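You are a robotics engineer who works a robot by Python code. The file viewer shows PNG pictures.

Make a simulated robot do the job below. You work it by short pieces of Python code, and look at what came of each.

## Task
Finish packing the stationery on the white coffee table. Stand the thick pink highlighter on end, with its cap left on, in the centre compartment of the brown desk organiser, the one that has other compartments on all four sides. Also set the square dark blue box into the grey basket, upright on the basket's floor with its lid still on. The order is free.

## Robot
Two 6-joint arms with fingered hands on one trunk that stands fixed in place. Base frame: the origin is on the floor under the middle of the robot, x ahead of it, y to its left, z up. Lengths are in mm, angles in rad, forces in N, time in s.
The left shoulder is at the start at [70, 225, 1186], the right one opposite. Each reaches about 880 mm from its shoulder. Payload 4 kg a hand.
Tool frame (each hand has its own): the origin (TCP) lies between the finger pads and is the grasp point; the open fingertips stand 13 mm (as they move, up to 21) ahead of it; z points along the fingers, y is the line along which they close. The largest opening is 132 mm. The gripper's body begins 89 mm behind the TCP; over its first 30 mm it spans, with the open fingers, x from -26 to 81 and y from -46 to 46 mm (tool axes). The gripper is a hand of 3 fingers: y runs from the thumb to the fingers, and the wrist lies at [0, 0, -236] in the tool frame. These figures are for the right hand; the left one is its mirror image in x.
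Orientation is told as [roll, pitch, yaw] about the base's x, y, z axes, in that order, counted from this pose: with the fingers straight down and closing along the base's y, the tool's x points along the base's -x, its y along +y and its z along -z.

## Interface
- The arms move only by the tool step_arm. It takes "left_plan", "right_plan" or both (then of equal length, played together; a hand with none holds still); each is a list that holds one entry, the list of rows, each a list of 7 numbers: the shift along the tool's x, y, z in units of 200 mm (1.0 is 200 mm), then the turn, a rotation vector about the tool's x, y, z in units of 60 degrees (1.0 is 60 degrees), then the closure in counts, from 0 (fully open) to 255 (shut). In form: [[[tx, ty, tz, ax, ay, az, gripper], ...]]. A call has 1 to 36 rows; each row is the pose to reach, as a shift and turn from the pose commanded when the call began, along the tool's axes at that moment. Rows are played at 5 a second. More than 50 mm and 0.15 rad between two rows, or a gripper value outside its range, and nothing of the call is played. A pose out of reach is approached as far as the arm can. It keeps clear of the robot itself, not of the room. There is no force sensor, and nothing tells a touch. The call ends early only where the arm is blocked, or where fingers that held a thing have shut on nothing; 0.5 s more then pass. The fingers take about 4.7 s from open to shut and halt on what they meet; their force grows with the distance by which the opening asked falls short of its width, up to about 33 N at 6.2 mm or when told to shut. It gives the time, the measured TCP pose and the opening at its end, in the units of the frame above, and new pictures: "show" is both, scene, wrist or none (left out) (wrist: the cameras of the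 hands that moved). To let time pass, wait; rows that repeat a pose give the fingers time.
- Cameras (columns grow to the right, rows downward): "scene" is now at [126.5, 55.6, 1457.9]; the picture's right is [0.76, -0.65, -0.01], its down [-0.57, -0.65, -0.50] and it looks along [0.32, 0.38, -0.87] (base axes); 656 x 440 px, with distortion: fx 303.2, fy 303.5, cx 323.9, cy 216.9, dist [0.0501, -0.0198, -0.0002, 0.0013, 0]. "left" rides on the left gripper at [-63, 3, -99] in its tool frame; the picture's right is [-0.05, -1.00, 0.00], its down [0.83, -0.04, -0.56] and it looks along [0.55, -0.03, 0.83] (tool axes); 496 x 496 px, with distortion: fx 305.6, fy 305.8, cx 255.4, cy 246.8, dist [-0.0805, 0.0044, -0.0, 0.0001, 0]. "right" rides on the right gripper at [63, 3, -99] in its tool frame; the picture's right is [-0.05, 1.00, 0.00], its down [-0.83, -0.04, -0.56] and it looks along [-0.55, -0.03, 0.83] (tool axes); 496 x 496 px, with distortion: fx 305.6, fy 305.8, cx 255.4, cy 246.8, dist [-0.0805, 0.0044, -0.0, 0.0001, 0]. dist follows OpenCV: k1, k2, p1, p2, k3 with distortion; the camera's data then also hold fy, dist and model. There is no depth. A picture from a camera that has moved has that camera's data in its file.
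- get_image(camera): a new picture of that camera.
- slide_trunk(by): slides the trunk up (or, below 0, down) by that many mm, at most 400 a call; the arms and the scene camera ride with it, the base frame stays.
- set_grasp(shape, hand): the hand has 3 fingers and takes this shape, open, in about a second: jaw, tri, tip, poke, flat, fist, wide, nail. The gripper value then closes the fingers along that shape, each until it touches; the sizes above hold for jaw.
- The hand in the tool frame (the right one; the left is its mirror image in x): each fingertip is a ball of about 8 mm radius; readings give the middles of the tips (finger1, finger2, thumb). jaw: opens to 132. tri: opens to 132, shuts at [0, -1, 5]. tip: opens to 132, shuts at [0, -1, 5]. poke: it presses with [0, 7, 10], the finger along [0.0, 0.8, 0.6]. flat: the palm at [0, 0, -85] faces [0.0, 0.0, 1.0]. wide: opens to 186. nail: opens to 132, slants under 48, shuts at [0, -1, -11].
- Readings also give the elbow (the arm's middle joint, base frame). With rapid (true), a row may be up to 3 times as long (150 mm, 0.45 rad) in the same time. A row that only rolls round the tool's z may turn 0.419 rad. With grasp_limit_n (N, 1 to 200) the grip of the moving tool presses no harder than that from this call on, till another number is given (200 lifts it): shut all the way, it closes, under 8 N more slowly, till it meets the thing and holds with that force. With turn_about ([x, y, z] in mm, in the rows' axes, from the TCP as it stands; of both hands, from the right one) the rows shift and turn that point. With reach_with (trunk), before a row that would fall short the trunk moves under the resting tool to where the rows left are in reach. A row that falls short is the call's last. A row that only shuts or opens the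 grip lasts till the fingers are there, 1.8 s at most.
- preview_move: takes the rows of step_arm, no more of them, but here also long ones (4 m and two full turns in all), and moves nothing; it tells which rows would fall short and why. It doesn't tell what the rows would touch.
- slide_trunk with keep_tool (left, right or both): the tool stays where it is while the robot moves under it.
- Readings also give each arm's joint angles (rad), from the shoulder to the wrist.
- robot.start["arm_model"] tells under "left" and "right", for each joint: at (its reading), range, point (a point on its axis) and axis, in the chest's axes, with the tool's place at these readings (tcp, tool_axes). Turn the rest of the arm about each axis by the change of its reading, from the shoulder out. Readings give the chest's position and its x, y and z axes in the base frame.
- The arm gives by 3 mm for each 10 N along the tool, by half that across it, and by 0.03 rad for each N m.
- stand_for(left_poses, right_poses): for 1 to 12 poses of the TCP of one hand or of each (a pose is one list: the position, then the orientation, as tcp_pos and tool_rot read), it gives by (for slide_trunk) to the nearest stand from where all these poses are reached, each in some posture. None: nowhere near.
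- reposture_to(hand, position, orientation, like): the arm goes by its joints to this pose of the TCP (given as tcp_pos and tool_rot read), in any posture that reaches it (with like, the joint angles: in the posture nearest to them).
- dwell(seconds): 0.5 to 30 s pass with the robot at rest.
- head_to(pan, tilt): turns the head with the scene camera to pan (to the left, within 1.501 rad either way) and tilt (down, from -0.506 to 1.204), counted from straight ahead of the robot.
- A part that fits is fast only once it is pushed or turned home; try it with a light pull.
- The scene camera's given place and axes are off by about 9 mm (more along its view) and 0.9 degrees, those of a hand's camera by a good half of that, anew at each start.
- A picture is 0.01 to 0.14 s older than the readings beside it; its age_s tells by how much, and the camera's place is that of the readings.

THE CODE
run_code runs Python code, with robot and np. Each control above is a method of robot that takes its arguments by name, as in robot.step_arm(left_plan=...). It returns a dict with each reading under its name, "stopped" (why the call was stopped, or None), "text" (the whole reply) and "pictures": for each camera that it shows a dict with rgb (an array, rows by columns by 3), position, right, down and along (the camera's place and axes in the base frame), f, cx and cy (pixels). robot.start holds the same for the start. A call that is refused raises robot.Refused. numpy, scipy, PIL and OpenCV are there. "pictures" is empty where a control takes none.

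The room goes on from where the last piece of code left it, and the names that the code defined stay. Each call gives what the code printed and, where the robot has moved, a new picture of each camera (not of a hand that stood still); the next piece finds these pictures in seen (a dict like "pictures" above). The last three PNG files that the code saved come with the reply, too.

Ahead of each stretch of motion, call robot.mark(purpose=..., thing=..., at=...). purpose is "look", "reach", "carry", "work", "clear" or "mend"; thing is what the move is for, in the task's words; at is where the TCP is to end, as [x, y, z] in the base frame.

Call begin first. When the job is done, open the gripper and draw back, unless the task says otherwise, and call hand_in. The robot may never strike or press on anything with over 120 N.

Request:
begin()

```text
The code runs in /workdir/runs/start0.
time: 0.0
left_tcp_pos: [305.7, 330.3, 739.7]
left_tool_rot: [-0.003, -0.009, 0.002]
left_gripper_width: 132.1
left_shape: jaw
left_fingertips: [[-12.4, 73.8, 5.0], [11.6, 73.7, 4.6], [0.2, -75.3, 4.1]]
left_joint angles: [2.121, 0.948, 0.0, 2.307, 0.836, 0.574, -0.054]
left_elbow: [245.4, 487.8, 1260.3]
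right_tcp_pos: [582.6, 15.9, 651.0]
right_tool_rot: [-0.008, -0.002, -0.006]
right_gripper_width: 132.0
right_shape: jaw
right_fingertips: [[12.4, 73.2, 5.4], [-12.8, 74.2, 4.8], [0.7, -75.0, 3.4]]
right_joint angles: [1.419, -0.428, 0.0, 0.693, -0.117, -0.726, -1.054]
right_elbow: [356.4, -91.8, 1110.5]
trunk travel left (down, up): [-719.0, 121.0]
chest position: [24.1, -0.6, 1186.3]
chest axes: [[0.9998, 0.0003, -0.0191], [-0.0003, 1.0, -0.0001], [0.0191, 0.0001, 0.9998]]
head pan, tilt: [0.857, 1.038]
at 0 s; pictures: scene, right, left
```

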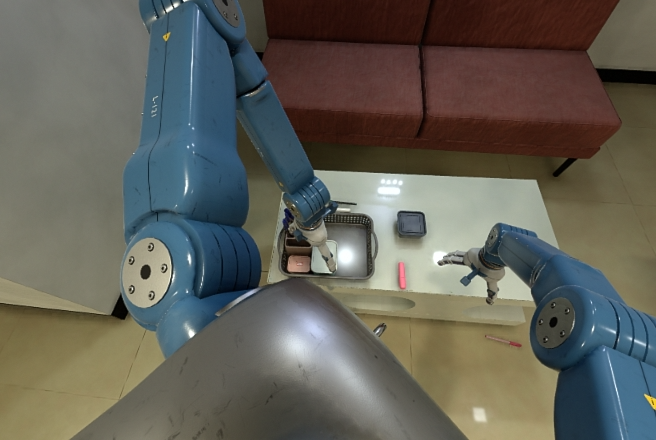

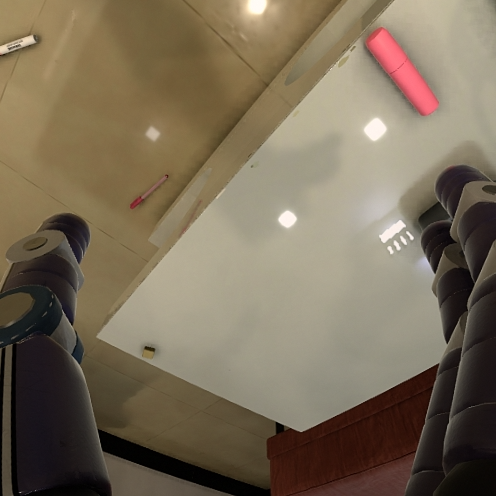

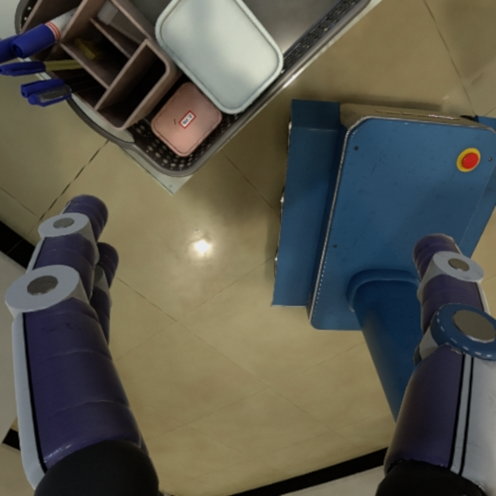

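```python
import json, cv2
from PIL import Image
s=robot.start
for k,v in s.items():
    if k not in('pictures','text'): print(k, v)
for c,p in s['pictures'].items():
    print(c,{k:v for k,v in p.items() if k!='rgb'})
def up(p,box,name,k=4):
    im=Image.fromarray(p['rgb']).crop(box)
    im=im.resize((im.width*k,im.height*k),Image.BICUBIC); im.save(name)
P0=s['pictures']
up(P0['scene'],(250,160,550,340),'a.png',4)
up(P0['left'],(0,0,380,220),'b.png',3)
```

```text
stopped None
time 0.0
left_tcp_pos [305.7, 330.3, 739.7]
left_tool_rot [-0.003, -0.009, 0.002]
left_gripper_width 132.1
left_shape jaw
left_fingertips [[-12.4, 73.8, 5.0], [11.6, 73.7, 4.6], [0.2, -75.3, 4.1]]
left_joint angles [2.121, 0.948, 0.0, 2.307, 0.836, 0.574, -0.054]
left_elbow [245.4, 487.8, 1260.3]
right_tcp_pos [582.6, 15.9, 651.0]
right_tool_rot [-0.008, -0.002, -0.006]
right_gripper_width 132.0
right_shape jaw
right_fingertips [[12.4, 73.2, 5.4], [-12.8, 74.2, 4.8], [0.7, -75.0, 3.4]]
right_joint angles [1.419, -0.428, 0.0, 0.693, -0.117, -0.726, -1.054]
right_elbow [356.4, -91.8, 1110.5]
trunk travel left (down, up) [-719.0, 121.0]
chest position [24.1, -0.6, 1186.3]
chest axes [[0.9998, 0.0003, -0.0191], [-0.0003, 1.0, -0.0001], [0.0191, 0.0001, 0.9998]]
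head pan, tilt [0.857, 1.038]
arm_model {'left': {'at': [2.12005, 0.94771, 0.0, 2.30663, 0.83601, 0.57404, -0.05428], 'range': [[-1.15192, 2.96706], [-0.40143, 2.56563], [0.0, 0.0], [0.03491, 2.51327], [-2.86234, 2.86234], [-2.00713, 2.00713], [-3.00197, 3.00197]], 'point': [[47.3, 154.9, 1.4], [47.3, 224.9, 1.4], [94.9, 303.5, 31.8], [222.1, 486.9, 77.4], [250.9, 449.6, -17.5], [265.7, 331.9, -197.8], [268.3, 331.8, -252.8]], 'axis': [[0.0, -1.0, -0.0001], [-0.5382, 0.0, 0.8428], [0.0, 0.0, 0.0], [-0.6844, 0.5836, -0.437], [-0.0689, 0.545, 0.8356], [0.9974, 0.0554, 0.0461], [-0.0463, 0.0032, 0.9989]], 'slides': [False, False, False, False, False, False, False], 'tcp': [276.7, 331.2, -433.9], 'tool_axes': [[-0.9989, -0.0012, -0.0463], [-0.001, 1.0, -0.0033], [0.0463, -0.0032, -0.9989]]}, 'right': {'at': [1.41878, -0.42761, 0.0, 0.69359, -0.11764, -0.72553, -1.054], 'range': [[-1.15192, 2.96706], [-0.40143, 2.56563], [0.0, 0.0], [0.03491, 2.51327], [-2.86234, 2.86234], [-2.00713, 2.00713], [-3.00197, 3.00197]], 'point': [[47.3, -155.1, 1.3], [47.3, -225.1, 1.3], [134.6, -184.9, -10.3], [334.3, -91.3, -67.3], [416.5, -51.0, -120.5], [547.9, 17.9, -277.3], [550.1, 17.5, -332.2]], 'axis': [[0.0, -1.0, -0.0001], [-0.1324, 0.0001, -0.9912], [0.0, 0.0, 0.0], [-0.411, 0.91, 0.055], [0.6089, 0.3189, -0.7263], [0.4877, -0.8726, 0.0258], [0.0404, -0.0069, -0.9992]], 'slides': [False, False, False, False, False, False, False], 'tcp': [557.5, 16.2, -513.4], 'tool_axes': [[-0.9992, 0.0066, -0.0404], [0.0069, 1.0, -0.0067], [0.0404, -0.0069, -0.9992]]}}
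scene {'position': array([ 126.5,   55.6, 1457.9]), 'right': array([ 0.7562, -0.6542, -0.0144]), 'down': array([-0.5734, -0.6518, -0.4964]), 'along': array([ 0.3154,  0.3836, -0.868 ]), 'f': 303.2, 'cx': 323.9, 'cy': 216.9, 'fy': 303.5, 'dist': array([ 0.0501, -0.0198, -0.0002,  0.0013,  0.    ]), 'model': 'radial', 'age_s': 0.047}
right {'position': array([518.6,  20. , 749. ]), 'right': array([ 0.0568,  0.9984, -0.0076]), 'down': array([ 0.829 , -0.0429,  0.5576]), 'along': array([ 0.5563, -0.038 , -0.8301]), 'f': 305.6, 'cx': 255.4, 'cy': 246.8, 'fy': 305.8, 'dist': array([-0.0805,  0.0044, -0.    ,  0.0001,  0.    ]), 'model': 'radial', 'age_s': 0.044}
left {'position': array([367.5, 334.6, 840.2]), 'right': array([ 0.0519, -0.9987,  0.0032]), 'down': array([-0.8353, -0.0417,  0.5482]), 'along': array([-0.5473, -0.0312, -0.8364]), 'f': 305.6, 'cx': 255.4, 'cy': 246.8, 'fy': 305.8, 'dist': array([-0.0805,  0.0044, -0.    ,  0.0001,  0.    ]), 'model': 'radial', 'age_s': 0.034}
at 0 s; pictures: a.png, b.png
```

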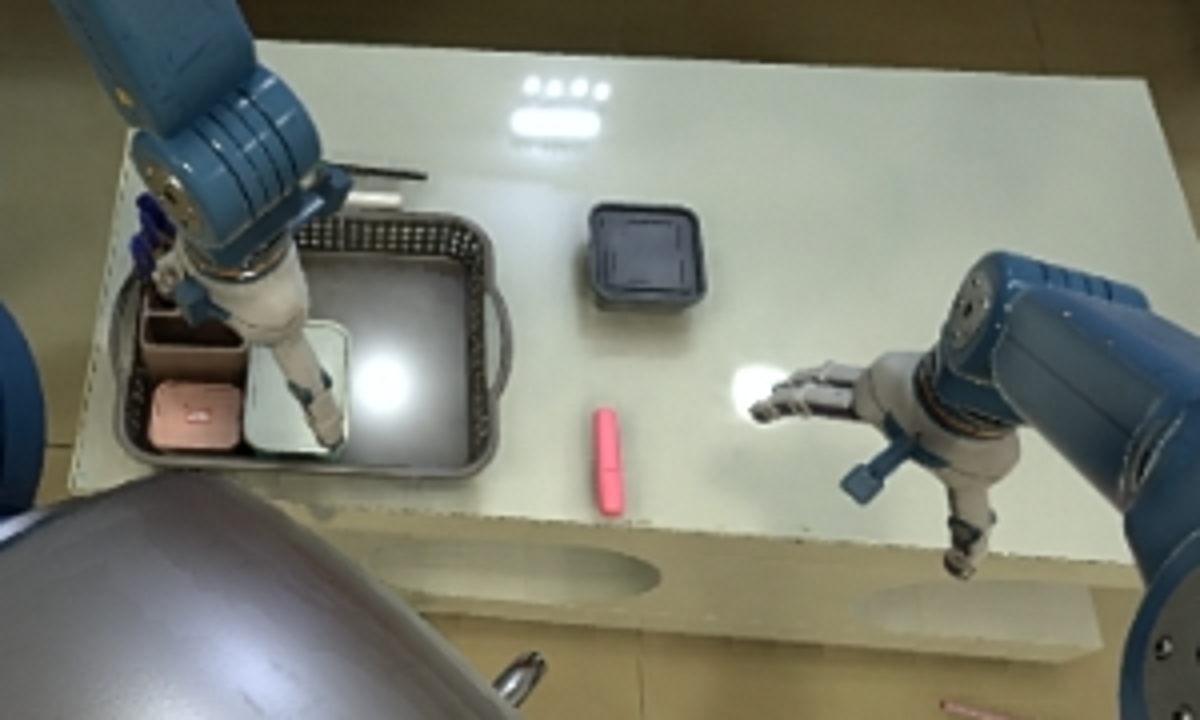

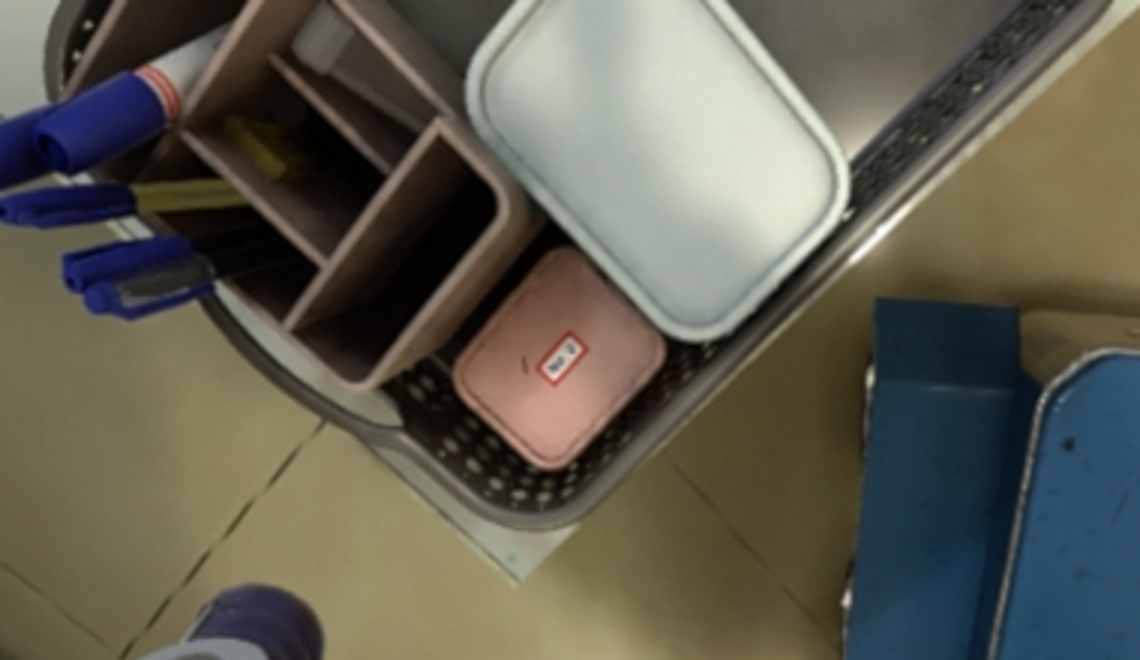

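```python
from scipy.spatial.transform import Rotation as Rot
np.set_printoptions(precision=3,suppress=True,linewidth=160)
def Kof(p): return np.array([[p['f'],0,p['cx']],[0,p.get('fy',p['f']),p['cy']],[0,0,1.]])
def ray(p,uv):
    x,y=cv2.undistortPointsIter(np.array([[uv]],float),Kof(p),np.array(p['dist'],float),None,None,(3,50,1e-9))[0,0]
    d=x*np.array(p['right'])+y*np.array(p['down'])+np.array(p['along'])
    return np.array(p['position'],float),d/np.linalg.norm(d)
def atz(p,uv,z):
    o,d=ray(p,uv); return o+d*(z-o[2])/d[2]
def proj(p,X):
    X=np.atleast_2d(np.array(X,float))-np.array(p['position'])
    Xc=np.stack([X@p['right'],X@p['down'],X@p['along']],1)
    return cv2.projectPoints(Xc,np.zeros(3),np.zeros(3),Kof(p),np.array(p['dist'],float))[0].reshape(-1,2)
def tri(*obs):
    A=np.zeros((3,3));b=np.zeros(3);rs=[ray(p,uv) for p,uv in obs]
    for o,d in rs:
        M=np.eye(3)-np.outer(d,d);A+=M;b+=M@o
    X=np.linalg.solve(A,b)
    return X,[round(float(np.linalg.norm(np.cross(X-o,d))),1) for o,d in rs]
S,L,Rr=P0['scene'],P0['left'],P0['right']
def sa(u,v): return (250+(u+.5)/4-.5,160+(v+.5)/4-.5)
def lb(u,v): return ((u+.5)/3-.5,(v+.5)/3-.5)
print('hl far',tri((S,sa(604,409)),(Rr,(431,110))))
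print('hl near',tri((S,sa(611,515)),(Rr,(373,33))))
print('far right corner',tri((S,sa(1146,80)),(Rr,(302,432))))
print('near left corner',tri((S,sa(68,492)),(L,lb(522,582))))
print('label',tri((S,sa(197,415)),(L,lb(563,357))))
up(Rr,(330,0,496,250),'c.png',5)
up(S,(385,200,440,250),'d.png',14)
```

```text
hl far (array([577.873, 186.42 , 439.686]), [2.7, 2.7])
hl near (array([510.971, 119.025, 444.488]), [1.3, 1.3])
far right corner (array([1276.396,   79.019,  413.247]), [5.7, 5.7])
near left corner (array([179.283, 446.55 , 417.47 ]), [0.8, 0.8])
label (array([298.681, 407.187, 476.424]), [0.2, 0.2])
at 0 s; pictures: c.png, d.png
```

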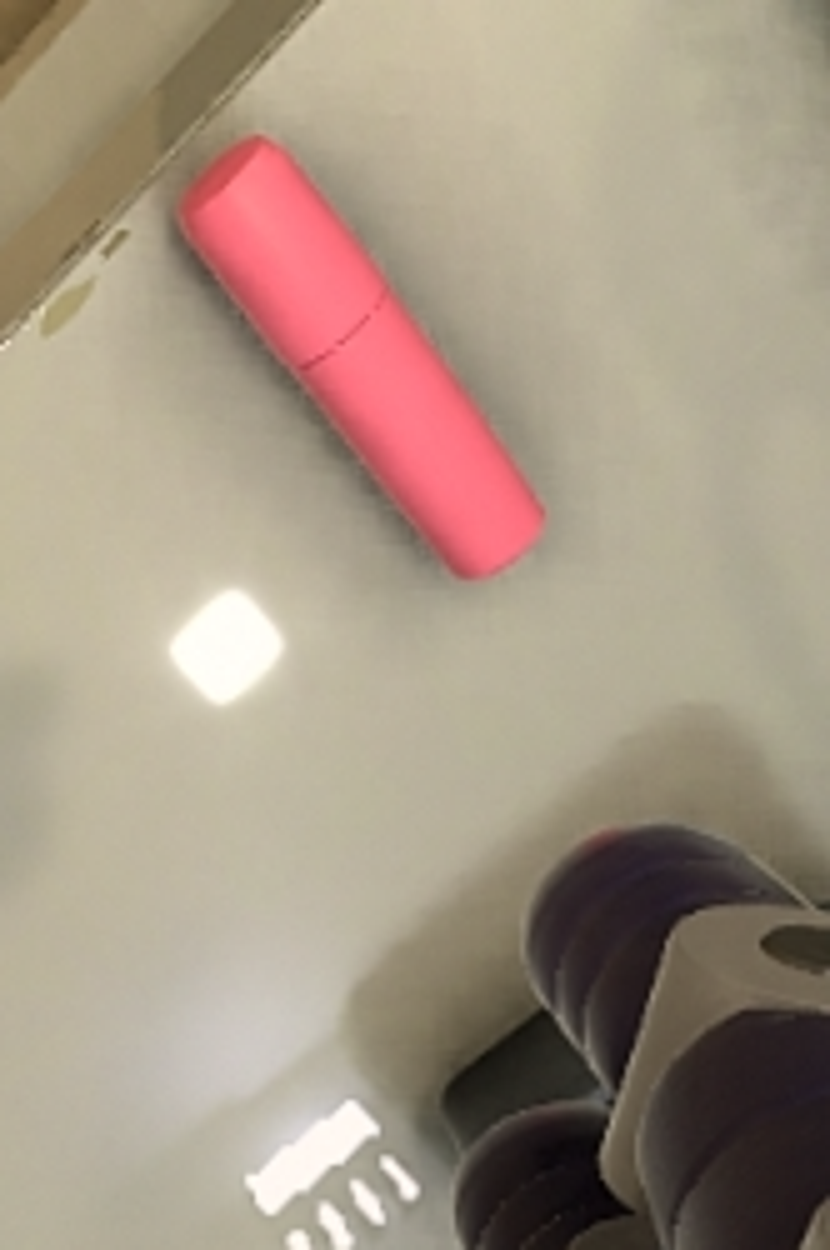

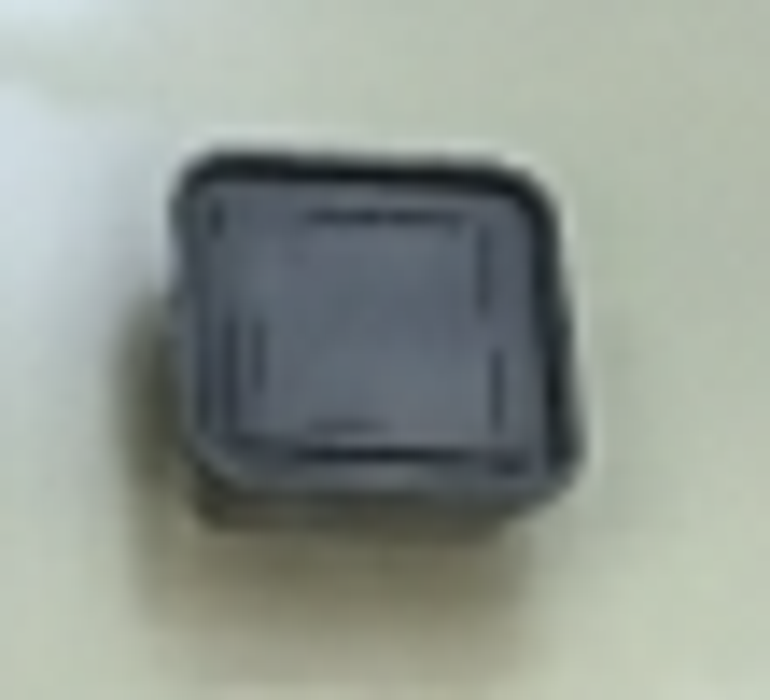

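```python
ZT=422
c=[atz(S,sa(*q),ZT) for q in [(68,492),(1130,562),(1146,80),(260,41)]]
print(np.array(c))
e1=atz(Rr,(98,336),ZT);e2=atz(Rr,(393,0),ZT);e3=atz(Rr,(302,432),ZT);print(e1,e2,e3, np.degrees(np.arctan2(*(e1-e2)[1::-1])),np.degrees(np.arctan2(*(e3-e1)[1::-1])))
print(np.degrees(np.arctan2(*(c[1]-c[0])[1::-1])),np.degrees(np.arctan2(*(c[2]-c[3])[1::-1])))
f1=atz(L,lb(522,582),ZT);f2=atz(L,lb(1138,8),ZT);print(f1,f2,np.degrees(np.arctan2(*(f2-f1)[1::-1])))
imgs=[robot.get_image(camera='scene')['pictures']['scene'] for i in range(6)]
print([ (i['position'],i['along']) for i in imgs[:2]])
def avg(cam,n=6):
    ps=[robot.get_image(camera=cam)['pictures'][cam] for i in range(n)]
    p=dict(ps[-1]); p['rgbf']=np.mean([q['rgb'].astype(float) for q in ps],0); p['rgb']=p['rgbf'].round().astype(np.uint8); return p
L=avg('left');S=avg('scene');Rr=avg('right')
def upg(p,box,name,k=4,g=1.0):
    a=p.get('rgbf',p['rgb'].astype(float))[box[1]:box[3],box[0]:box[2]]
    a=cv2.resize(a,None,fx=k,fy=k,interpolation=cv2.INTER_CUBIC)
    a=255*(np.clip(a,0,255)/255)**g
    Image.fromarray(a.astype(np.uint8)).save(name)
upg(L,(0,0,200,150),'a.png',6,0.55)
upg(S,(270,195,390,290),'b.png',10,0.7)
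```

```text
[[ 178.905  445.644  422.   ]
 [ 812.072 -180.389  422.   ]
 [1268.515   73.333  422.   ]
 [ 625.629  716.479  422.   ]]
[ 903.613 -268.402  422.   ] [483.908 140.292 422.   ] [1253.981   82.73   422.   ] -44.23845175072518 45.062408612842894
-44.67544249891394 -45.011611108944926
[181.572 444.588 422.   ] [429.607 196.986 422.   ] -44.94995077314811
[(array([ 126.5,   55.6, 1457.9]), array([ 0.315,  0.384, -0.868])), (array([ 126.5,   55.6, 1457.9]), array([ 0.315,  0.384, -0.868]))]
at 0 s; pictures: a.png, b.png
```

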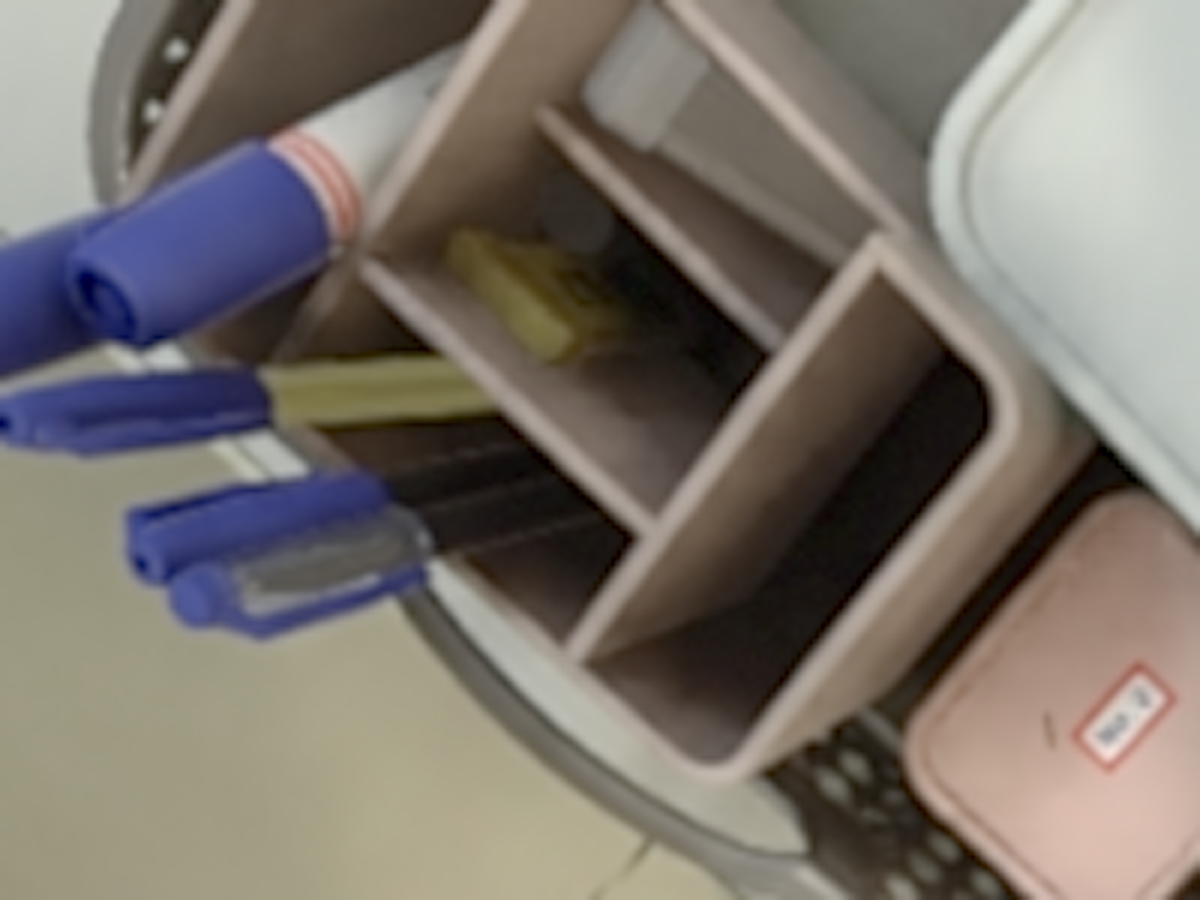

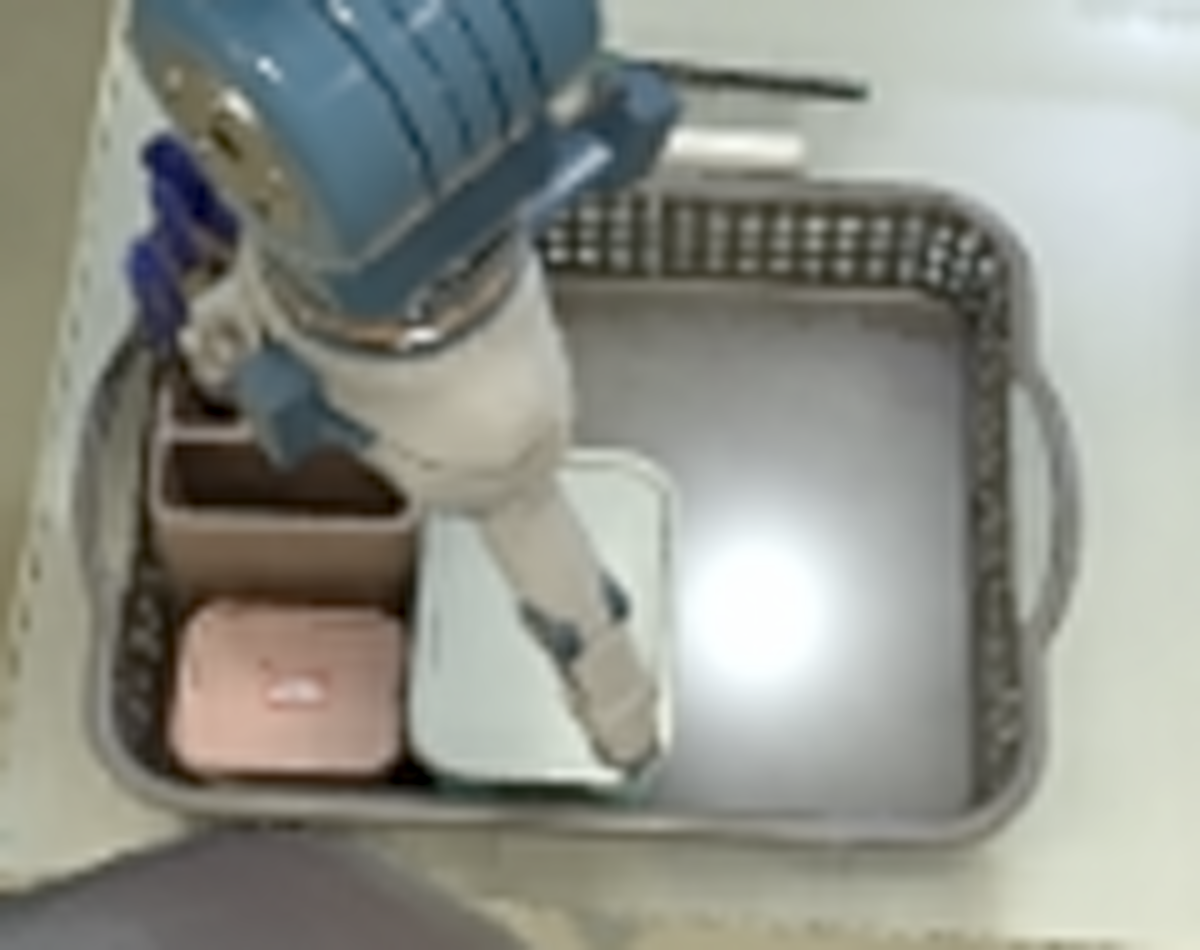

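```python
q=np.sqrt(.5)
TB=np.array([[q,q,0],[-q,q,0],[0,0,1.]])  # columns: a,b,z in base
def T(X): return np.asarray(X,float)@TB
def B(*X):
    X=X[0] if len(X)==1 else X
    return np.asarray(X,float)@TB.T
def px(box,k): return lambda u,v:(box[0]+(u+.5)/k-.5,box[1]+(v+.5)/k-.5)
la=px((0,0),6); sb=px((270,195),10); sd=px((385,200),14); rc=px((330,0),5)
for n,a,b in [('org FL',(715,775),(165,515)),('org FR',(1005,405),(408,518)),('div L',(575,655),(162,435)),('label',(1125,716),(297,690))]:
    X,e=tri((L,la(*a)),(S,sb(*b))); print(n,T(X),e)
for z in (510,520,530):
    print(z)
    for n,a in [('FL',(715,775)),('FR',(1005,405)),('d1L',(575,655)),('d1R',(880,240)),('d1 l',(648,530)),('d1 r',(778,345)),('d2 l',(365,262)),('d2 r',(542,115)),('d2top',(510,5)),('rightwall',(675,5)),('back',(240,5)),('back',(140,180))]:
        print('  ',n,T(atz(L,la(*a),z)))
for z in (470,480):
    print('box',[T(atz(S,sd(*a),z)) for a in [(175,300),(570,330),(370,160),(380,490)]])
print('floor',[T(atz(S,sb(*a),ZT+3)) for a in [(965,400),(970,750),(700,295)]])
print('rim',[T(atz(S,sb(*a),ZT+60)) for a in [(1020,300),(1025,720),(700,185),(700,825)]])
X,e=tri((L,lb(850,195)),(S,sb(665,770))); print(T(X),e)
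for z in (480,490,500):
  print('green',z,[T(atz(L,lb(*a),z)) for a in [(730,5),(830,140),(500,165),(650,320),(790,285),(510,10)]], T(atz(S,sb(678,520),z)),T(atz(S,sb(600,450),z)),T(atz(S,sb(520,782),z)))
```

```text
org FL [-121.087  539.826  524.51 ] [0.4, 0.4]
org FR [-39.52  540.334 533.683] [1.5, 1.5]
div L [-125.757  570.01   519.909] [1.3, 1.3]
label [-76.144 498.81  476.884] [0.7, 0.7]
510
   FL [-128.097  542.113  510.   ]
   FR [-45.934 544.345 510.   ]
   d1L [-129.258  571.22   510.   ]
   d1R [-42.283 573.166 510.   ]
   d1 l [-103.447  573.824  510.   ]
   d1 r [-65.556 575.272 510.   ]
   d2 l [-103.553  630.299  510.   ]
   d2 r [-66.33  621.176 510.   ]
   d2top [-57.804 633.394 510.   ]
   rightwall [-40.054 615.114 510.   ]
   back [-87.235 664.817 510.   ]
   back [-119.562  664.276  510.   ]
520
   FL [-123.513  540.731  520.   ]
   FR [-43.838 542.894 520.   ]
   d1L [-124.638  568.956  520.   ]
   d1R [-40.298 570.843 520.   ]
   d1 l [-99.61  571.481 520.   ]
   d1 r [-62.867 572.886 520.   ]
   d2 l [-99.712 626.245 520.   ]
   d2 r [-63.617 617.399 520.   ]
   d2top [-55.349 629.247 520.   ]
   rightwall [-38.136 611.521 520.   ]
   back [-83.888 659.718 520.   ]
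   back [-115.236  659.194  520.   ]
530
   FL [-118.929  539.348  530.   ]
   FR [-41.742 541.444 530.   ]
   d1L [-120.019  566.692  530.   ]
   d1R [-38.313 568.52  530.   ]
   d1 l [-95.773 569.138 530.   ]
   d1 r [-60.177 570.499 530.   ]
   d2 l [-95.871 622.192 530.   ]
   d2 r [-60.903 613.622 530.   ]
   d2top [-52.894 625.1   530.   ]
   rightwall [-36.219 607.927 530.   ]
   back [-80.542 654.62  530.   ]
   back [-110.911  654.112  530.   ]
box [array([266.341, 691.323, 470.   ]), array([368.012, 688.898, 470.   ]), array([320.025, 737.824, 470.   ]), array([315.723, 638.613, 470.   ])]
box [array([264.153, 685.629, 480.   ]), array([364.794, 683.228, 480.   ]), array([317.293, 731.659, 480.   ]), array([313.035, 633.452, 480.   ])]
floor [array([157.472, 650.445, 425.   ]), array([159.493, 511.809, 425.   ]), array([ 55.459, 689.052, 425.   ])]
rim [array([171.313, 663.588, 482.   ]), array([171.883, 502.558, 482.   ]), array([ 52.998, 704.694, 482.   ]), array([ 64.318, 458.432, 482.   ])]
[ 44.667 470.606 496.803] [7.1, 7.1]
green 480 [array([ 45.458, 537.136, 480.   ]), array([ 44.037, 486.148, 480.   ]), array([-43.908, 556.858, 480.   ]), array([-42.304, 486.078, 480.   ]), array([  3.53 , 460.572, 480.   ]), array([ -7.149, 584.541, 480.   ])] [ 51.61  569.015 480.   ] [ 22.57  594.299 480.   ] [  3.436 469.85  480.   ]
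green 490 [array([ 44.842, 536.007, 490.   ]), array([ 43.46 , 486.434, 490.   ]), array([-42.043, 555.181, 490.   ]), array([-40.483, 486.367, 490.   ]), array([  4.078, 461.568, 490.   ]), array([ -6.305, 582.095, 490.   ])] [ 51.595 564.513 490.   ] [ 22.852 589.539 490.   ] [  3.913 466.362 490.   ]
green 500 [array([ 44.225, 534.878, 500.   ]), array([ 42.884, 486.721, 500.   ]), array([-40.178, 553.504, 500.   ]), array([-38.663, 486.655, 500.   ]), array([  4.625, 462.564, 500.   ]), array([ -5.461, 579.65 , 500.   ])] [ 51.58  560.011 500.   ] [ 23.133 584.778 500.   ] [  4.391 462.874 500.   ]
at 0 s; pictures: none, as the robot has not moved
```

```python
from scipy.optimize import least_squares
AM=s['arm_model']
R0=np.diag([-1.,1,-1])
def rpy2R(r): return Rot.from_euler('xyz',r).as_matrix()@R0
def R2rpy(R): return Rot.from_matrix(R@R0.T).as_euler('xyz')
def fkc(h,qs):
    m=AM[h];Rm=np.eye(3);t=np.zeros(3);pts=[]
    for i in range(7):
        p=np.array(m['point'][i]);ax=np.array(m['axis'][i])
        pts.append(Rm@p+t)
        if i==2: continue
        Ri=Rot.from_rotvec(ax/np.linalg.norm(ax)*(qs[i]-m['at'][i])).as_matrix()
        t=t+Rm@(p-Ri@p);Rm=Rm@Ri
    return Rm@np.array(m['tcp'])+t,Rm@np.array(m['tool_axes']).T,np.array(pts)
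CP=np.array(s['chest position']);CA=np.array(s['chest axes']).T
def fk(h,qs,dz=0):
    p,R,pts=fkc(h,qs);o=CP+[0,0,dz]
    return CA@p+o,CA@R,pts@CA.T+o
for h in('left','right'):
    p,R,pts=fk(h,s[h+'_joint angles']);print(p,R2rpy(R),pts[3],s[h+'_tcp_pos'],s[h+'_elbow'])
idx=[0,1,3,4,5,6]
def ik(h,p,R,q0,dz):
    rg=np.array(AM[h]['range'])[idx]
    def f(x):
        qs=np.zeros(7);qs[idx]=x;pp,RR,_=fk(h,qs,dz)
        return np.r_[pp-p,300*Rot.from_matrix(RR@R.T).as_rotvec()]
    r=least_squares(f,np.clip(np.array(q0)[idx],rg[:,0]+1e-3,rg[:,1]-1e-3),bounds=(rg[:,0],rg[:,1]))
    qs=np.zeros(7);qs[idx]=r.x
    return qs,np.linalg.norm(r.fun)
def ori(yaw,tilt,roll=0): return rpy2R(np.radians([roll,-tilt,yaw]))
print(T(ori(45,90).T),T(ori(-45,25).T))
poses={'look':(B(-80,540,720),ori(0,0)),'boxpre':(B(290,685,560),ori(-45,25)),'box':(B(315,685,450),ori(-45,25)),'boxup':(B(315,685,540),ori(-45,25)),'bask':(B(107,580,450),ori(-45,25)),'hlpre':(B(277,520,530),ori(45,0)),'hl':(B(277,520,435),ori(45,0)),'mid':(B(100,540,640),ori(45,45)),'orgpre':(B(-80,585,640),ori(45,90)),'org':(B(-80,585,552),ori(45,90))}
for dz in(-200,-270,-340):
    qq=s['left_joint angles'];print(dz)
    for n,(p,R) in poses.items():
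        qq,e=ik('left',p,R,qq,dz);pts=fk('left',qq,dz)[2];print('  ',n,qq,round(e,1),'elbow',T(pts[3]).round(),'wrist',T(pts[5]).round())
print(robot.stand_for(left_poses=[list(map(float,np.r_[p,R2rpy(R)])) for p,R in poses.values()])['text'])
```

```text
[292.616 330.48  747.393] [-0.004 -0.028  0.002] [ 247.354  486.429 1259.521] [305.7, 330.3, 739.7] [245.4, 487.8, 1260.3]
[571.8    16.074 662.615] [-0.006 -0.021 -0.006] [ 357.04   -91.692 1112.708] [582.6, 15.9, 651.0] [356.4, -91.8, 1110.5]
[[ 0. -0. -1.]
 [-1. -0.  0.]
 [ 0.  1. -0.]] [[-0.906  0.    -0.423]
 [ 0.     1.     0.   ]
 [ 0.423  0.    -0.906]]
-200
   look [ 2.967  1.488  0.     2.113  1.561  1.49  -1.022] 54.3 elbow [-311.  461. 1008.] wrist [-15. 562. 947.]
   boxpre [ 2.967  2.499  0.     1.899  0.848  0.944 -2.17 ] 205.4 elbow [-256.  335.  727.] wrist [ -1. 527. 732.]
   box [ 2.967  2.566  0.     1.737  0.908  0.881 -2.35 ] 233.5 elbow [-245.  321.  715.] wrist [-12. 536. 679.]
   boxup [ 2.967  2.566  0.     1.877  0.811  0.929 -2.209] 222.4 elbow [-245.  321.  715.] wrist [  5. 519. 717.]
   bask [ 2.967  2.551  0.     1.673  0.888  1.094 -2.374] 37.7 elbow [-247.  324.  718.] wrist [-24. 545. 664.]
   hlpre [ 2.967  2.566  0.     2.076  0.731  1.46  -0.5  ] 205.9 elbow [-245.  321.  715.] wrist [ 21. 489. 770.]
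   hl [ 2.967  2.566  0.     1.896  0.784  1.356 -0.622] 225.3 elbow [-245.  321.  715.] wrist [  7. 516. 722.]
   mid [ 2.865  2.566  0.     2.421  0.008  1.586 -0.519] 76.7 elbow [-264.  301.  718.] wrist [ 13. 410. 831.]
   orgpre [ 2.34   2.566  0.     2.127 -1.305  1.077  0.338] 20.8 elbow [-355.  210.  777.] wrist [-100.  357.  655.]
   org [ 2.362  2.566  0.     1.914 -1.38   0.944  0.539] 61.8 elbow [-352.  214.  773.] wrist [-133.  372.  603.]
-270
   look [ 2.967  1.167  0.     2.067  1.861  1.367 -1.092] 68.5 elbow [-282.  455. 1036.] wrist [ -2. 573. 937.]
   boxpre [ 1.867  0.255  0.     1.083  0.536 -0.615  0.116] 0.0 elbow [ 52. 484. 979.] wrist [190. 685. 774.]
   box [ 1.459  0.181  0.     0.613  0.617 -0.684  0.155] 0.0 elbow [ 71. 471. 852.] wrist [215. 685. 664.]
   boxup [ 1.765  0.203  0.     0.94   0.552 -0.648  0.165] 0.0 elbow [ 69. 478. 948.] wrist [215. 685. 754.]
   bask [ 1.893  0.633  0.     1.719  1.418 -0.244 -1.234] 0.0 elbow [-62. 525. 971.] wrist [  7. 580. 664.]
   hlpre [ 2.001 -0.136  0.     1.458  0.11  -0.542  2.386] 0.0 elbow [ 137.  392. 1023.] wrist [277. 520. 766.]
   hl [ 1.736 -0.118  0.     1.261  0.042 -0.475  2.435] 0.0 elbow [145. 409. 940.] wrist [277. 520. 671.]
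   mid [ 2.72  -0.401  0.     2.314 -0.473 -0.155  3.002] 120.8 elbow [  86.  225. 1175.] wrist [145. 391. 910.]
   orgpre [ 2.967 -0.401  0.     2.418 -0.76  -0.415  3.002] 363.3 elbow [  38.  177. 1204.] wrist [115. 375. 966.]
   org [ 2.967 -0.401  0.     2.507 -0.688 -0.287  3.002] 403.7 elbow [  38.  177. 1204.] wrist [ 93. 364. 952.]
-340
   look [ 2.967  0.922  0.     1.93   2.15   1.367 -1.269] 86.6 elbow [-245.  436. 1034.] wrist [ 10. 597. 931.]
   boxpre [ 2.037  0.268  0.     1.173  0.419 -0.665  0.223] 0.0 elbow [ 37. 476. 960.] wrist [190. 685. 774.]
   box [ 1.707  0.199  0.     0.89   0.574 -0.646  0.15 ] 0.0 elbow [ 71. 479. 860.] wrist [215. 685. 664.]
   boxup [ 1.944  0.215  0.     1.059  0.46  -0.685  0.243] 0.0 elbow [ 58. 473. 934.] wrist [215. 685. 754.]
   bask [ 2.158  0.773  0.     1.867  0.342 -0.111 -0.245] 0.0 elbow [-120.  516.  950.] wrist [  7. 580. 664.]
   hlpre [ 2.177 -0.146  0.     1.539  0.139 -0.637  2.364] 0.0 elbow [ 122.  374. 1004.] wrist [277. 520. 766.]
   hl [ 1.935 -0.132  0.     1.417  0.095 -0.517  2.397] 0.0 elbow [141. 398. 933.] wrist [277. 520. 671.]
   mid [ 2.891 -0.401  0.     2.376 -0.527 -0.189  3.002] 84.7 elbow [  54.  193. 1127.] wrist [128. 382. 882.]
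   orgpre [ 2.967 -0.401  0.     2.339 -0.814 -0.526  3.002] 338.1 elbow [  38.  177. 1134.] wrist [134. 383. 910.]
   org [ 2.967 -0.401  0.     2.437 -0.746 -0.387  3.002] 370.7 elbow [  38.  177. 1134.] wrist [111. 373. 893.]
solution.py:74: UserWarning: Gimbal lock detected. Setting third angle to zero since it is not possible to uniquely determine all angles.
by: None
at 0 s; pictures: scene
```

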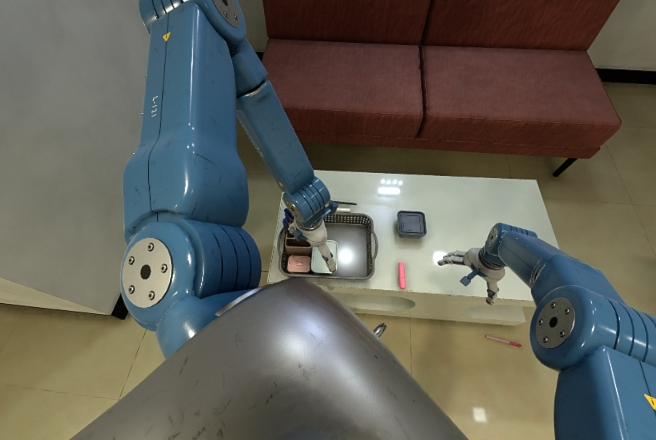

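```python
import warnings; warnings.filterwarnings('ignore')
CA0=CA.copy()
# extra lean seen between model and readings
def fk(h,qs,dz=0):
    p,R,pts=fkc(h,qs);o=CP+[0,0,dz]
    return CA0@(CA0@p+o)+[-1.5,0,-1.5],CA0@CA0@R,(pts@CA0.T+o)@CA0.T+[-1.5,0,-1.5]
for h in('left','right'):
    p,R,pts=fk(h,s[h+'_joint angles']);print(p,R2rpy(R),s[h+'_tcp_pos'],s[h+'_tool_rot'])
rng=np.random.default_rng(0)
def allik(h,p,R,dz,n=10):
    out=[];rg=np.array(AM[h]['range'])
    for i in range(n):
        qq,e=ik(h,p,R,rng.uniform(rg[:,0],rg[:,1])*0.8,dz)
        if e<0.5 and not any(np.abs(qq-o).max()<0.05 for o in out): out.append(qq)
    return out
cand={'box-45':(B(315,685,450),ori(-45,20)),'bask':(B(107,580,450),ori(-45,20)),'hl45':(B(277,535,435),ori(45,0)),'hl-135':(B(277,465,435),ori(-135,0))}
for y in(45,20,0,-20,-45): cand['org%d'%y]=(B(-80,585,552),ori(y,90))
for dz in(-200,-300):
    print(dz)
    for n,(p,R) in cand.items():
        print('  ',n,[o[idx].round(2).tolist() for o in allik('left',p,R,dz)])
```

```text
[305.233 330.643 740.122] [-0.004 -0.009  0.002] [305.7, 330.3, 739.7] [-0.003, -0.009, 0.002]
[582.836  16.312 650.06 ] [-0.007 -0.002 -0.006] [582.6, 15.9, 651.0] [-0.008, -0.002, -0.006]
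-200
   box-45 []
   bask [[1.7, 0.5, 1.59, -1.49, 0.28, 1.79], [1.7, 0.5, 1.59, 1.65, -0.28, -1.36]]
   hl45 [[1.56, -0.09, 1.09, -0.01, -0.45, 2.45]]
   hl-135 [[1.63, -0.21, 1.31, 0.03, -0.3, -0.6]]
   org45 []
   org20 []
   org0 []
   org-20 [[2.41, 2.28, 1.32, 0.31, -1.06, -1.12]]
   org-45 [[2.79, 2.29, 0.87, 2.86, 1.52, 2.4]]
-300
   box-45 [[1.65, 0.17, 0.84, 0.47, -0.64, 0.26]]
   bask [[2.06, 0.68, 1.84, 0.81, -0.08, -0.65], [2.06, 0.68, 1.84, -2.33, 0.08, 2.49]]
   hl45 [[1.86, -0.1, 1.37, 0.06, -0.47, 2.4]]
   hl-135 [[1.93, -0.26, 1.57, 0.26, -0.34, -0.78]]
   org45 []
   org20 [[2.03, 2.1, 2.09, 1.66, -1.14, -2.3]]
   org0 []
   org-20 []
   org-45 [[1.59, 1.33, 1.34, -2.1, 1.69, 1.77], [2.19, 1.81, 1.34, 0.41, -1.37, -1.02], [1.59, 1.33, 1.34, 1.04, -1.69, -1.37]]
at 0 s; pictures: none, as the robot has not moved
```

```python
m=AM['left'];PT=np.array(m['point']);AX=np.array(m['axis']);AT=np.array(m['at']);RG=np.array(m['range'])
for i in idx: AX[i]/=np.linalg.norm(AX[i])
def rv(ax,a):
    x,y,z=ax;K=np.array([[0,-z,y],[z,0,-x],[-y,x,0]]);return np.eye(3)+np.sin(a)*K+(1-np.cos(a))*K@K
def sol(A,Bq,C):
    r=np.hypot(A,Bq)
    if abs(C)>r: return []
    f=np.arctan2(Bq,A);g=np.arccos(C/r);return [f+g,f-g]
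def dotrot(u,ax,v,c):  # u . R(ax,t) v = c
    k=(u@ax)*(v@ax);return sol(u@v-k,u@np.cross(ax,v),c-k)
def ang(ax,u,v):
    u=u-ax*(ax@u);v=v-ax*(ax@v);return np.arctan2(ax@np.cross(u,v),u@v)
RT=np.array(m['tool_axes']).T;U,_,V=np.linalg.svd(RT);RT=U@V
def aik(p,R,dz,lim=True):
    pc=CA0.T@(CA0.T@(p-np.array([-1.5,0,-1.5]))-CP-[0,0,dz]);Rc=CA0.T@CA0.T@R
    w=pc-236.3*Rc[:,2]-PT[1];u=PT[3]-PT[1];f=PT[5]-PT[3];out=[]
    for t4 in dotrot(u,AX[3],f,(w@w-u@u-f@f)/2):
        v=u+rv(AX[3],t4)@f
        for t2 in dotrot(AX[0],AX[1],v,AX[0]@w):
            t1=ang(AX[0],rv(AX[1],t2)@v,w)
            Ra=rv(AX[0],t1)@rv(AX[1],t2)@rv(AX[3],t4);W=Ra.T@Rc@RT.T;z=W@AX[6]
            for t6 in dotrot(AX[4],AX[5],AX[6],AX[4]@z):
                t5=ang(AX[4],rv(AX[5],t6)@AX[6],z);W2=(rv(AX[4],t5)@rv(AX[5],t6)).T@W
                t7=ang(AX[6],AX[5],W2@AX[5])
                qs=AT+np.array([t1,t2,0,t4,t5,t6,t7]);qs=(qs+np.pi)%(2*np.pi)-np.pi
                if not lim or margin(qs)>0: out.append(qs)
    return out
def margin(qs): return float(np.minimum(qs-RG[:,0],RG[:,1]-qs)[idx].min())
print(aik(*cand['hl45'],-300))
for dz in(0,-100,-200,-300,-400,-500):
    print(dz)
    for y in(-90,-45,0,20,45,60,75,90,110,135):
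        so=aik(B(-80,585,552),ori(y,90),dz);so2=aik(B(-80,585,630),ori(y,90),dz)
        print('  ',y,[o[idx].round(2).tolist() for o in so],len(so2))
```

```text
[array([ 1.861, -0.102,  0.   ,  1.371,  0.06 , -0.47 ,  2.401])]
0
   -90 [] 0
   -45 [] 0
   0 [] 1
   20 [] 1
   45 [] 2
   60 [] 2
   75 [] 2
   90 [] 2
   110 [] 0
   135 [] 0
-100
   -90 [] 0
   -45 [] 2
   0 [] 2
   20 [] 0
   45 [[0.85, 0.18, 1.3, 0.68, 1.86, 1.94], [0.85, 0.18, 1.3, -2.46, -1.86, -1.2]] 0
   60 [[0.91, 0.09, 1.25, 0.99, 1.72, 1.9], [0.91, 0.09, 1.25, -2.15, -1.72, -1.24]] 2
   75 [[0.96, 0.04, 1.15, 1.28, 1.61, 1.78], [0.96, 0.04, 1.15, -1.86, -1.61, -1.36]] 2
   90 [[0.96, 0.02, 0.96, 1.56, 1.56, 1.59], [0.96, 0.02, 0.96, -1.59, -1.56, -1.55]] 2
   110 [[0.84, 0.04, 0.49, 1.88, 1.65, 1.25], [0.84, 0.04, 0.49, -1.26, -1.65, -1.9]] 2
   135 [] 2
-200
   -90 [] 0
   -45 [[2.78, 2.29, 0.87, -0.28, -1.52, -0.75]] 3
   0 [[2.31, 2.38, 1.56, -2.39, 0.87, 1.58], [2.31, 2.38, 1.56, 0.75, -0.87, -1.56]] 4
   20 [] 2
   45 [] 0
   60 [[1.22, 0.14, 1.74, 0.97, 1.85, 2.04], [1.22, 0.14, 1.74, -2.17, -1.85, -1.11]] 2
   75 [[1.28, 0.05, 1.65, 1.27, 1.67, 1.94], [1.28, 0.05, 1.65, -1.87, -1.67, -1.2]] 2
   90 [[1.32, 0.03, 1.5, 1.55, 1.57, 1.77], [1.32, 0.03, 1.5, -1.6, -1.57, -1.37]] 2
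   110 [[1.31, 0.05, 1.24, 1.87, 1.57, 1.51], [1.31, 0.05, 1.24, -1.27, -1.57, -1.63]] 2
   135 [[1.18, 0.14, 0.74, 2.2, 1.78, 1.2], [1.18, 0.14, 0.74, -0.94, -1.79, -1.94]] 2
-300
   -90 [] 0
   -45 [[1.59, 1.33, 1.34, -2.1, 1.69, 1.77], [1.59, 1.33, 1.34, 1.04, -1.69, -1.37], [2.19, 1.82, 1.34, -2.73, 1.37, 2.13], [2.19, 1.82, 1.34, 0.41, -1.37, -1.01]] 0
   0 [] 0
   20 [[2.03, 2.1, 2.09, -1.49, 1.14, 0.84], [2.03, 2.1, 2.09, 1.66, -1.14, -2.3]] 0
   45 [] 2
   60 [[1.5, 0.22, 2.11, 0.92, 1.97, 2.07], [1.5, 0.22, 2.11, -2.22, -1.97, -1.07]] 0
   75 [[1.58, 0.08, 2.01, 1.26, 1.72, 2.0], [1.58, 0.08, 2.01, -1.88, -1.72, -1.14]] 2
   90 [[1.63, 0.04, 1.87, 1.54, 1.58, 1.83], [1.63, 0.04, 1.87, -1.61, -1.58, -1.31]] 2
   110 [[1.64, 0.07, 1.63, 1.85, 1.57, 1.58], [1.64, 0.07, 1.63, -1.29, -1.57, -1.56]] 2
   135 [[1.57, 0.17, 1.25, 2.16, 1.74, 1.32], [1.57, 0.17, 1.25, -0.98, -1.74, -1.82]] 2
-400
   -90 [] 0
   -45 [] 0
   0 [] 0
   20 [] 0
   45 [[2.2, 2.11, 2.47, -1.04, 1.56, 0.28], [2.2, 2.11, 2.47, 2.11, -1.56, -2.87]] 0
   60 [] 0
   75 [[1.9, 0.13, 2.31, 1.23, 1.76, 1.96], [1.9, 0.13, 2.31, -1.91, -1.76, -1.18]] 2
   90 [[1.95, 0.05, 2.15, 1.53, 1.6, 1.79], [1.95, 0.05, 2.15, -1.62, -1.6, -1.35]] 2
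   110 [[1.95, 0.09, 1.89, 1.83, 1.61, 1.55], [1.95, 0.09, 1.89, -1.31, -1.61, -1.6]] 2
   135 [[1.88, 0.22, 1.53, 2.11, 1.79, 1.33], [1.88, 0.22, 1.53, -1.03, -1.79, -1.81]] 2
-500
   -90 [] 0
   -45 [] 0
   0 [] 0
   20 [] 0
   45 [] 0
   60 [] 0
   75 [] 0
   90 [[2.3, 0.08, 2.34, 1.52, 1.62, 1.63], [2.3, 0.08, 2.34, -1.63, -1.62, -1.51]] 2
   110 [[2.26, 0.12, 2.07, 1.81, 1.68, 1.42], [2.26, 0.12, 2.07, -1.33, -1.68, -1.72]] 2
   135 [[2.16, 0.26, 1.7, 2.06, 1.9, 1.27], [2.16, 0.26, 1.7, -1.08, -1.9, -1.87]] 0
at 0 s; pictures: none, as the robot has not moved
```

```python
st=dict(s)
def pose(h='left'): return np.array(st[h+'_tcp_pos']),rpy2R(st[h+'_tool_rot'])
p,R=pose()
def toolpt(pic,uv,x,p,R):
    o,d=ray(pic,uv);o=R.T@(o-p);d=R.T@d;return o+d*(x-o[0])/d[0]
for n,uv,x in [('f dip',(63,223),-21),('f pip',(41,286),-22),('ftip',(87,214),-12),('t ip',(458,264),-10),('t mp',(473,328),-12),('ttip',(435,252),0)]:
    print(n,toolpt(L,uv,x,p,R))
for dz in(-270,-300,-340,-380):
  for t in(5,10,15,20,30,35):
    o=[]
    for P in [(315,685,455),(315,685,550),(200,630,550),(107,580,550),(107,580,455)]:
        so=[x for x in aik(B(P),ori(-45,t),dz) if x[1]<1.4 and x[5]<0]
        o.append(so[0][[0,3,4,5,6]].round(2).tolist() if so else None)
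    print(dz,t,o)
```

```text
f dip [-21.     54.103 -29.743]
f pip [-22.     44.396 -56.108]
ftip [-12.     59.815  -7.885]
t ip [-10.    -62.62  -25.913]
t mp [-12.    -49.403 -54.177]
ttip [  0.    -69.708  -4.356]
-270 5 [None, [1.74, 0.71, 0.07, -0.95, 0.66], [2.09, 1.49, -0.09, -0.52, 0.64], [2.27, 1.89, -0.75, -0.35, 1.08], [1.96, 1.73, -0.43, -0.17, 0.81]]
-270 10 [[1.46, 0.48, 0.2, -0.87, 0.56], [1.79, 0.84, 0.15, -0.83, 0.57], [2.11, 1.54, 0.01, -0.44, 0.51], [2.29, 1.92, -0.82, -0.29, 1.07], [1.97, 1.76, -0.12, -0.1, 0.43]]
-270 15 [[1.53, 0.64, 0.32, -0.73, 0.42], [1.83, 0.94, 0.26, -0.73, 0.45], [2.12, 1.59, 0.15, -0.37, 0.32], [2.31, 1.95, -0.88, -0.25, 1.06], [1.97, 1.78, 0.73, -0.08, -0.47]]
-270 20 [[1.57, 0.75, 0.48, -0.65, 0.25], [1.86, 1.02, 0.4, -0.65, 0.3], [2.13, 1.62, 0.35, -0.33, 0.08], [2.33, 1.96, -0.93, -0.21, 1.03], [1.97, 1.79, 1.33, -0.13, -1.14]]
-270 30 [[1.59, 0.87, 0.88, -0.58, -0.16], [1.88, 1.13, 0.75, -0.57, -0.08], [2.12, 1.67, 0.85, -0.32, -0.51], [2.36, 1.98, -0.86, -0.16, 0.78], [1.94, 1.78, 1.53, -0.29, -1.46]]
-270 35 [[1.58, 0.9, 1.07, -0.6, -0.36], [1.87, 1.17, 0.94, -0.57, -0.29], [2.11, 1.68, 1.06, -0.36, -0.77], [2.37, 1.97, -0.69, -0.15, 0.52], [1.91, 1.77, 1.52, -0.39, -1.5]]
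-300 5 [[1.5, 0.43, 0.09, -0.99, 0.66], [1.81, 0.77, 0.06, -0.97, 0.67], [2.16, 1.52, -0.12, -0.56, 0.67], [2.36, 1.92, -0.76, -0.42, 1.09], [2.06, 1.79, -0.58, -0.22, 0.94]]
-300 10 [[1.59, 0.64, 0.18, -0.83, 0.56], [1.86, 0.89, 0.14, -0.85, 0.58], [2.18, 1.58, -0.05, -0.48, 0.56], [2.39, 1.95, -0.85, -0.37, 1.1], [2.07, 1.82, -0.51, -0.15, 0.8]]
-300 15 [[1.64, 0.76, 0.31, -0.72, 0.42], [1.9, 0.99, 0.24, -0.75, 0.47], [2.2, 1.62, 0.06, -0.41, 0.41], [2.42, 1.98, -0.94, -0.34, 1.11], [2.08, 1.84, -0.19, -0.09, 0.42]]
-300 20 [[1.67, 0.85, 0.46, -0.64, 0.26], [1.93, 1.06, 0.36, -0.67, 0.33], [2.21, 1.66, 0.21, -0.36, 0.22], [2.44, 2.0, -1.03, -0.31, 1.11], [2.08, 1.85, 0.63, -0.07, -0.47]]
-300 30 [[1.69, 0.97, 0.85, -0.57, -0.15], [1.95, 1.18, 0.69, -0.58, -0.02], [2.22, 1.71, 0.64, -0.31, -0.31], [2.51, 2.02, -1.17, -0.32, 1.05], [2.06, 1.85, 1.33, -0.19, -1.31]]
-300 35 [[1.68, 1.0, 1.04, -0.58, -0.35], [1.95, 1.22, 0.88, -0.57, -0.23], [2.21, 1.72, 0.87, -0.33, -0.58], [2.56, 2.02, -1.23, -0.35, 0.99], [2.04, 1.84, 1.37, -0.27, -1.4]]
-340 5 [[1.65, 0.62, 0.08, -0.96, 0.66], [1.9, 0.81, 0.05, -1.01, 0.67], [2.26, 1.55, -0.15, -0.63, 0.69], [2.48, 1.95, -0.76, -0.52, 1.08], [2.19, 1.85, -0.7, -0.29, 1.04]]
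-340 10 [[1.72, 0.77, 0.17, -0.83, 0.56], [1.95, 0.93, 0.12, -0.89, 0.6], [2.28, 1.6, -0.1, -0.55, 0.61], [2.51, 1.98, -0.85, -0.48, 1.1], [2.21, 1.88, -0.73, -0.23, 1.0]]
-340 15 [[1.76, 0.88, 0.28, -0.72, 0.44], [1.99, 1.03, 0.21, -0.8, 0.5], [2.3, 1.65, -0.03, -0.48, 0.5], [2.55, 2.01, -0.96, -0.46, 1.13], [2.22, 1.9, -0.74, -0.18, 0.94]]
-340 20 [[1.78, 0.96, 0.43, -0.64, 0.28], [2.02, 1.1, 0.32, -0.71, 0.38], [2.32, 1.69, 0.06, -0.41, 0.36], [2.59, 2.03, -1.07, -0.46, 1.15], [2.23, 1.92, -0.67, -0.13, 0.79]]
-340 30 [[1.8, 1.07, 0.79, -0.57, -0.11], [2.05, 1.23, 0.61, -0.6, 0.06], [2.33, 1.75, 0.37, -0.33, -0.04], [2.73, 2.06, -1.33, -0.57, 1.17], [2.24, 1.93, 0.16, -0.09, -0.19]]
-340 35 [[1.8, 1.11, 0.98, -0.57, -0.32], [2.05, 1.27, 0.78, -0.58, -0.14], [2.33, 1.77, 0.57, -0.32, -0.29], None, [2.23, 1.92, 0.63, -0.12, -0.74]]
-380 5 [[1.76, 0.72, 0.06, -0.97, 0.66], [1.97, 0.83, 0.04, -1.07, 0.68], [2.34, 1.56, -0.17, -0.7, 0.71], [2.59, 1.96, -0.73, -0.62, 1.06], [2.31, 1.9, -0.74, -0.38, 1.07]]
-380 10 [[1.82, 0.85, 0.15, -0.85, 0.58], [2.03, 0.95, 0.1, -0.95, 0.61], [2.37, 1.62, -0.14, -0.62, 0.65], [2.63, 2.0, -0.82, -0.59, 1.09], [2.34, 1.93, -0.82, -0.33, 1.07]]
-380 15 [[1.86, 0.95, 0.25, -0.75, 0.46], [2.07, 1.04, 0.18, -0.85, 0.53], [2.4, 1.66, -0.09, -0.55, 0.57], [2.68, 2.03, -0.93, -0.58, 1.12], [2.36, 1.96, -0.89, -0.29, 1.07]]
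-380 20 [[1.89, 1.03, 0.38, -0.67, 0.32], [2.1, 1.12, 0.28, -0.77, 0.42], [2.42, 1.71, -0.03, -0.48, 0.47], [2.73, 2.05, -1.06, -0.59, 1.16], [2.38, 1.98, -0.96, -0.26, 1.05]]
-380 30 [[1.91, 1.15, 0.72, -0.58, -0.05], [2.14, 1.25, 0.53, -0.64, 0.14], [2.44, 1.77, 0.15, -0.38, 0.19], None, [2.43, 1.99, -1.01, -0.22, 0.92]]
-380 35 [[1.91, 1.19, 0.91, -0.57, -0.25], [2.14, 1.3, 0.68, -0.61, -0.04], [2.45, 1.79, 0.29, -0.35, -0.0], None, [2.45, 1.99, -0.98, -0.22, 0.79]]
at 0 s; pictures: none, as the robot has not moved
```

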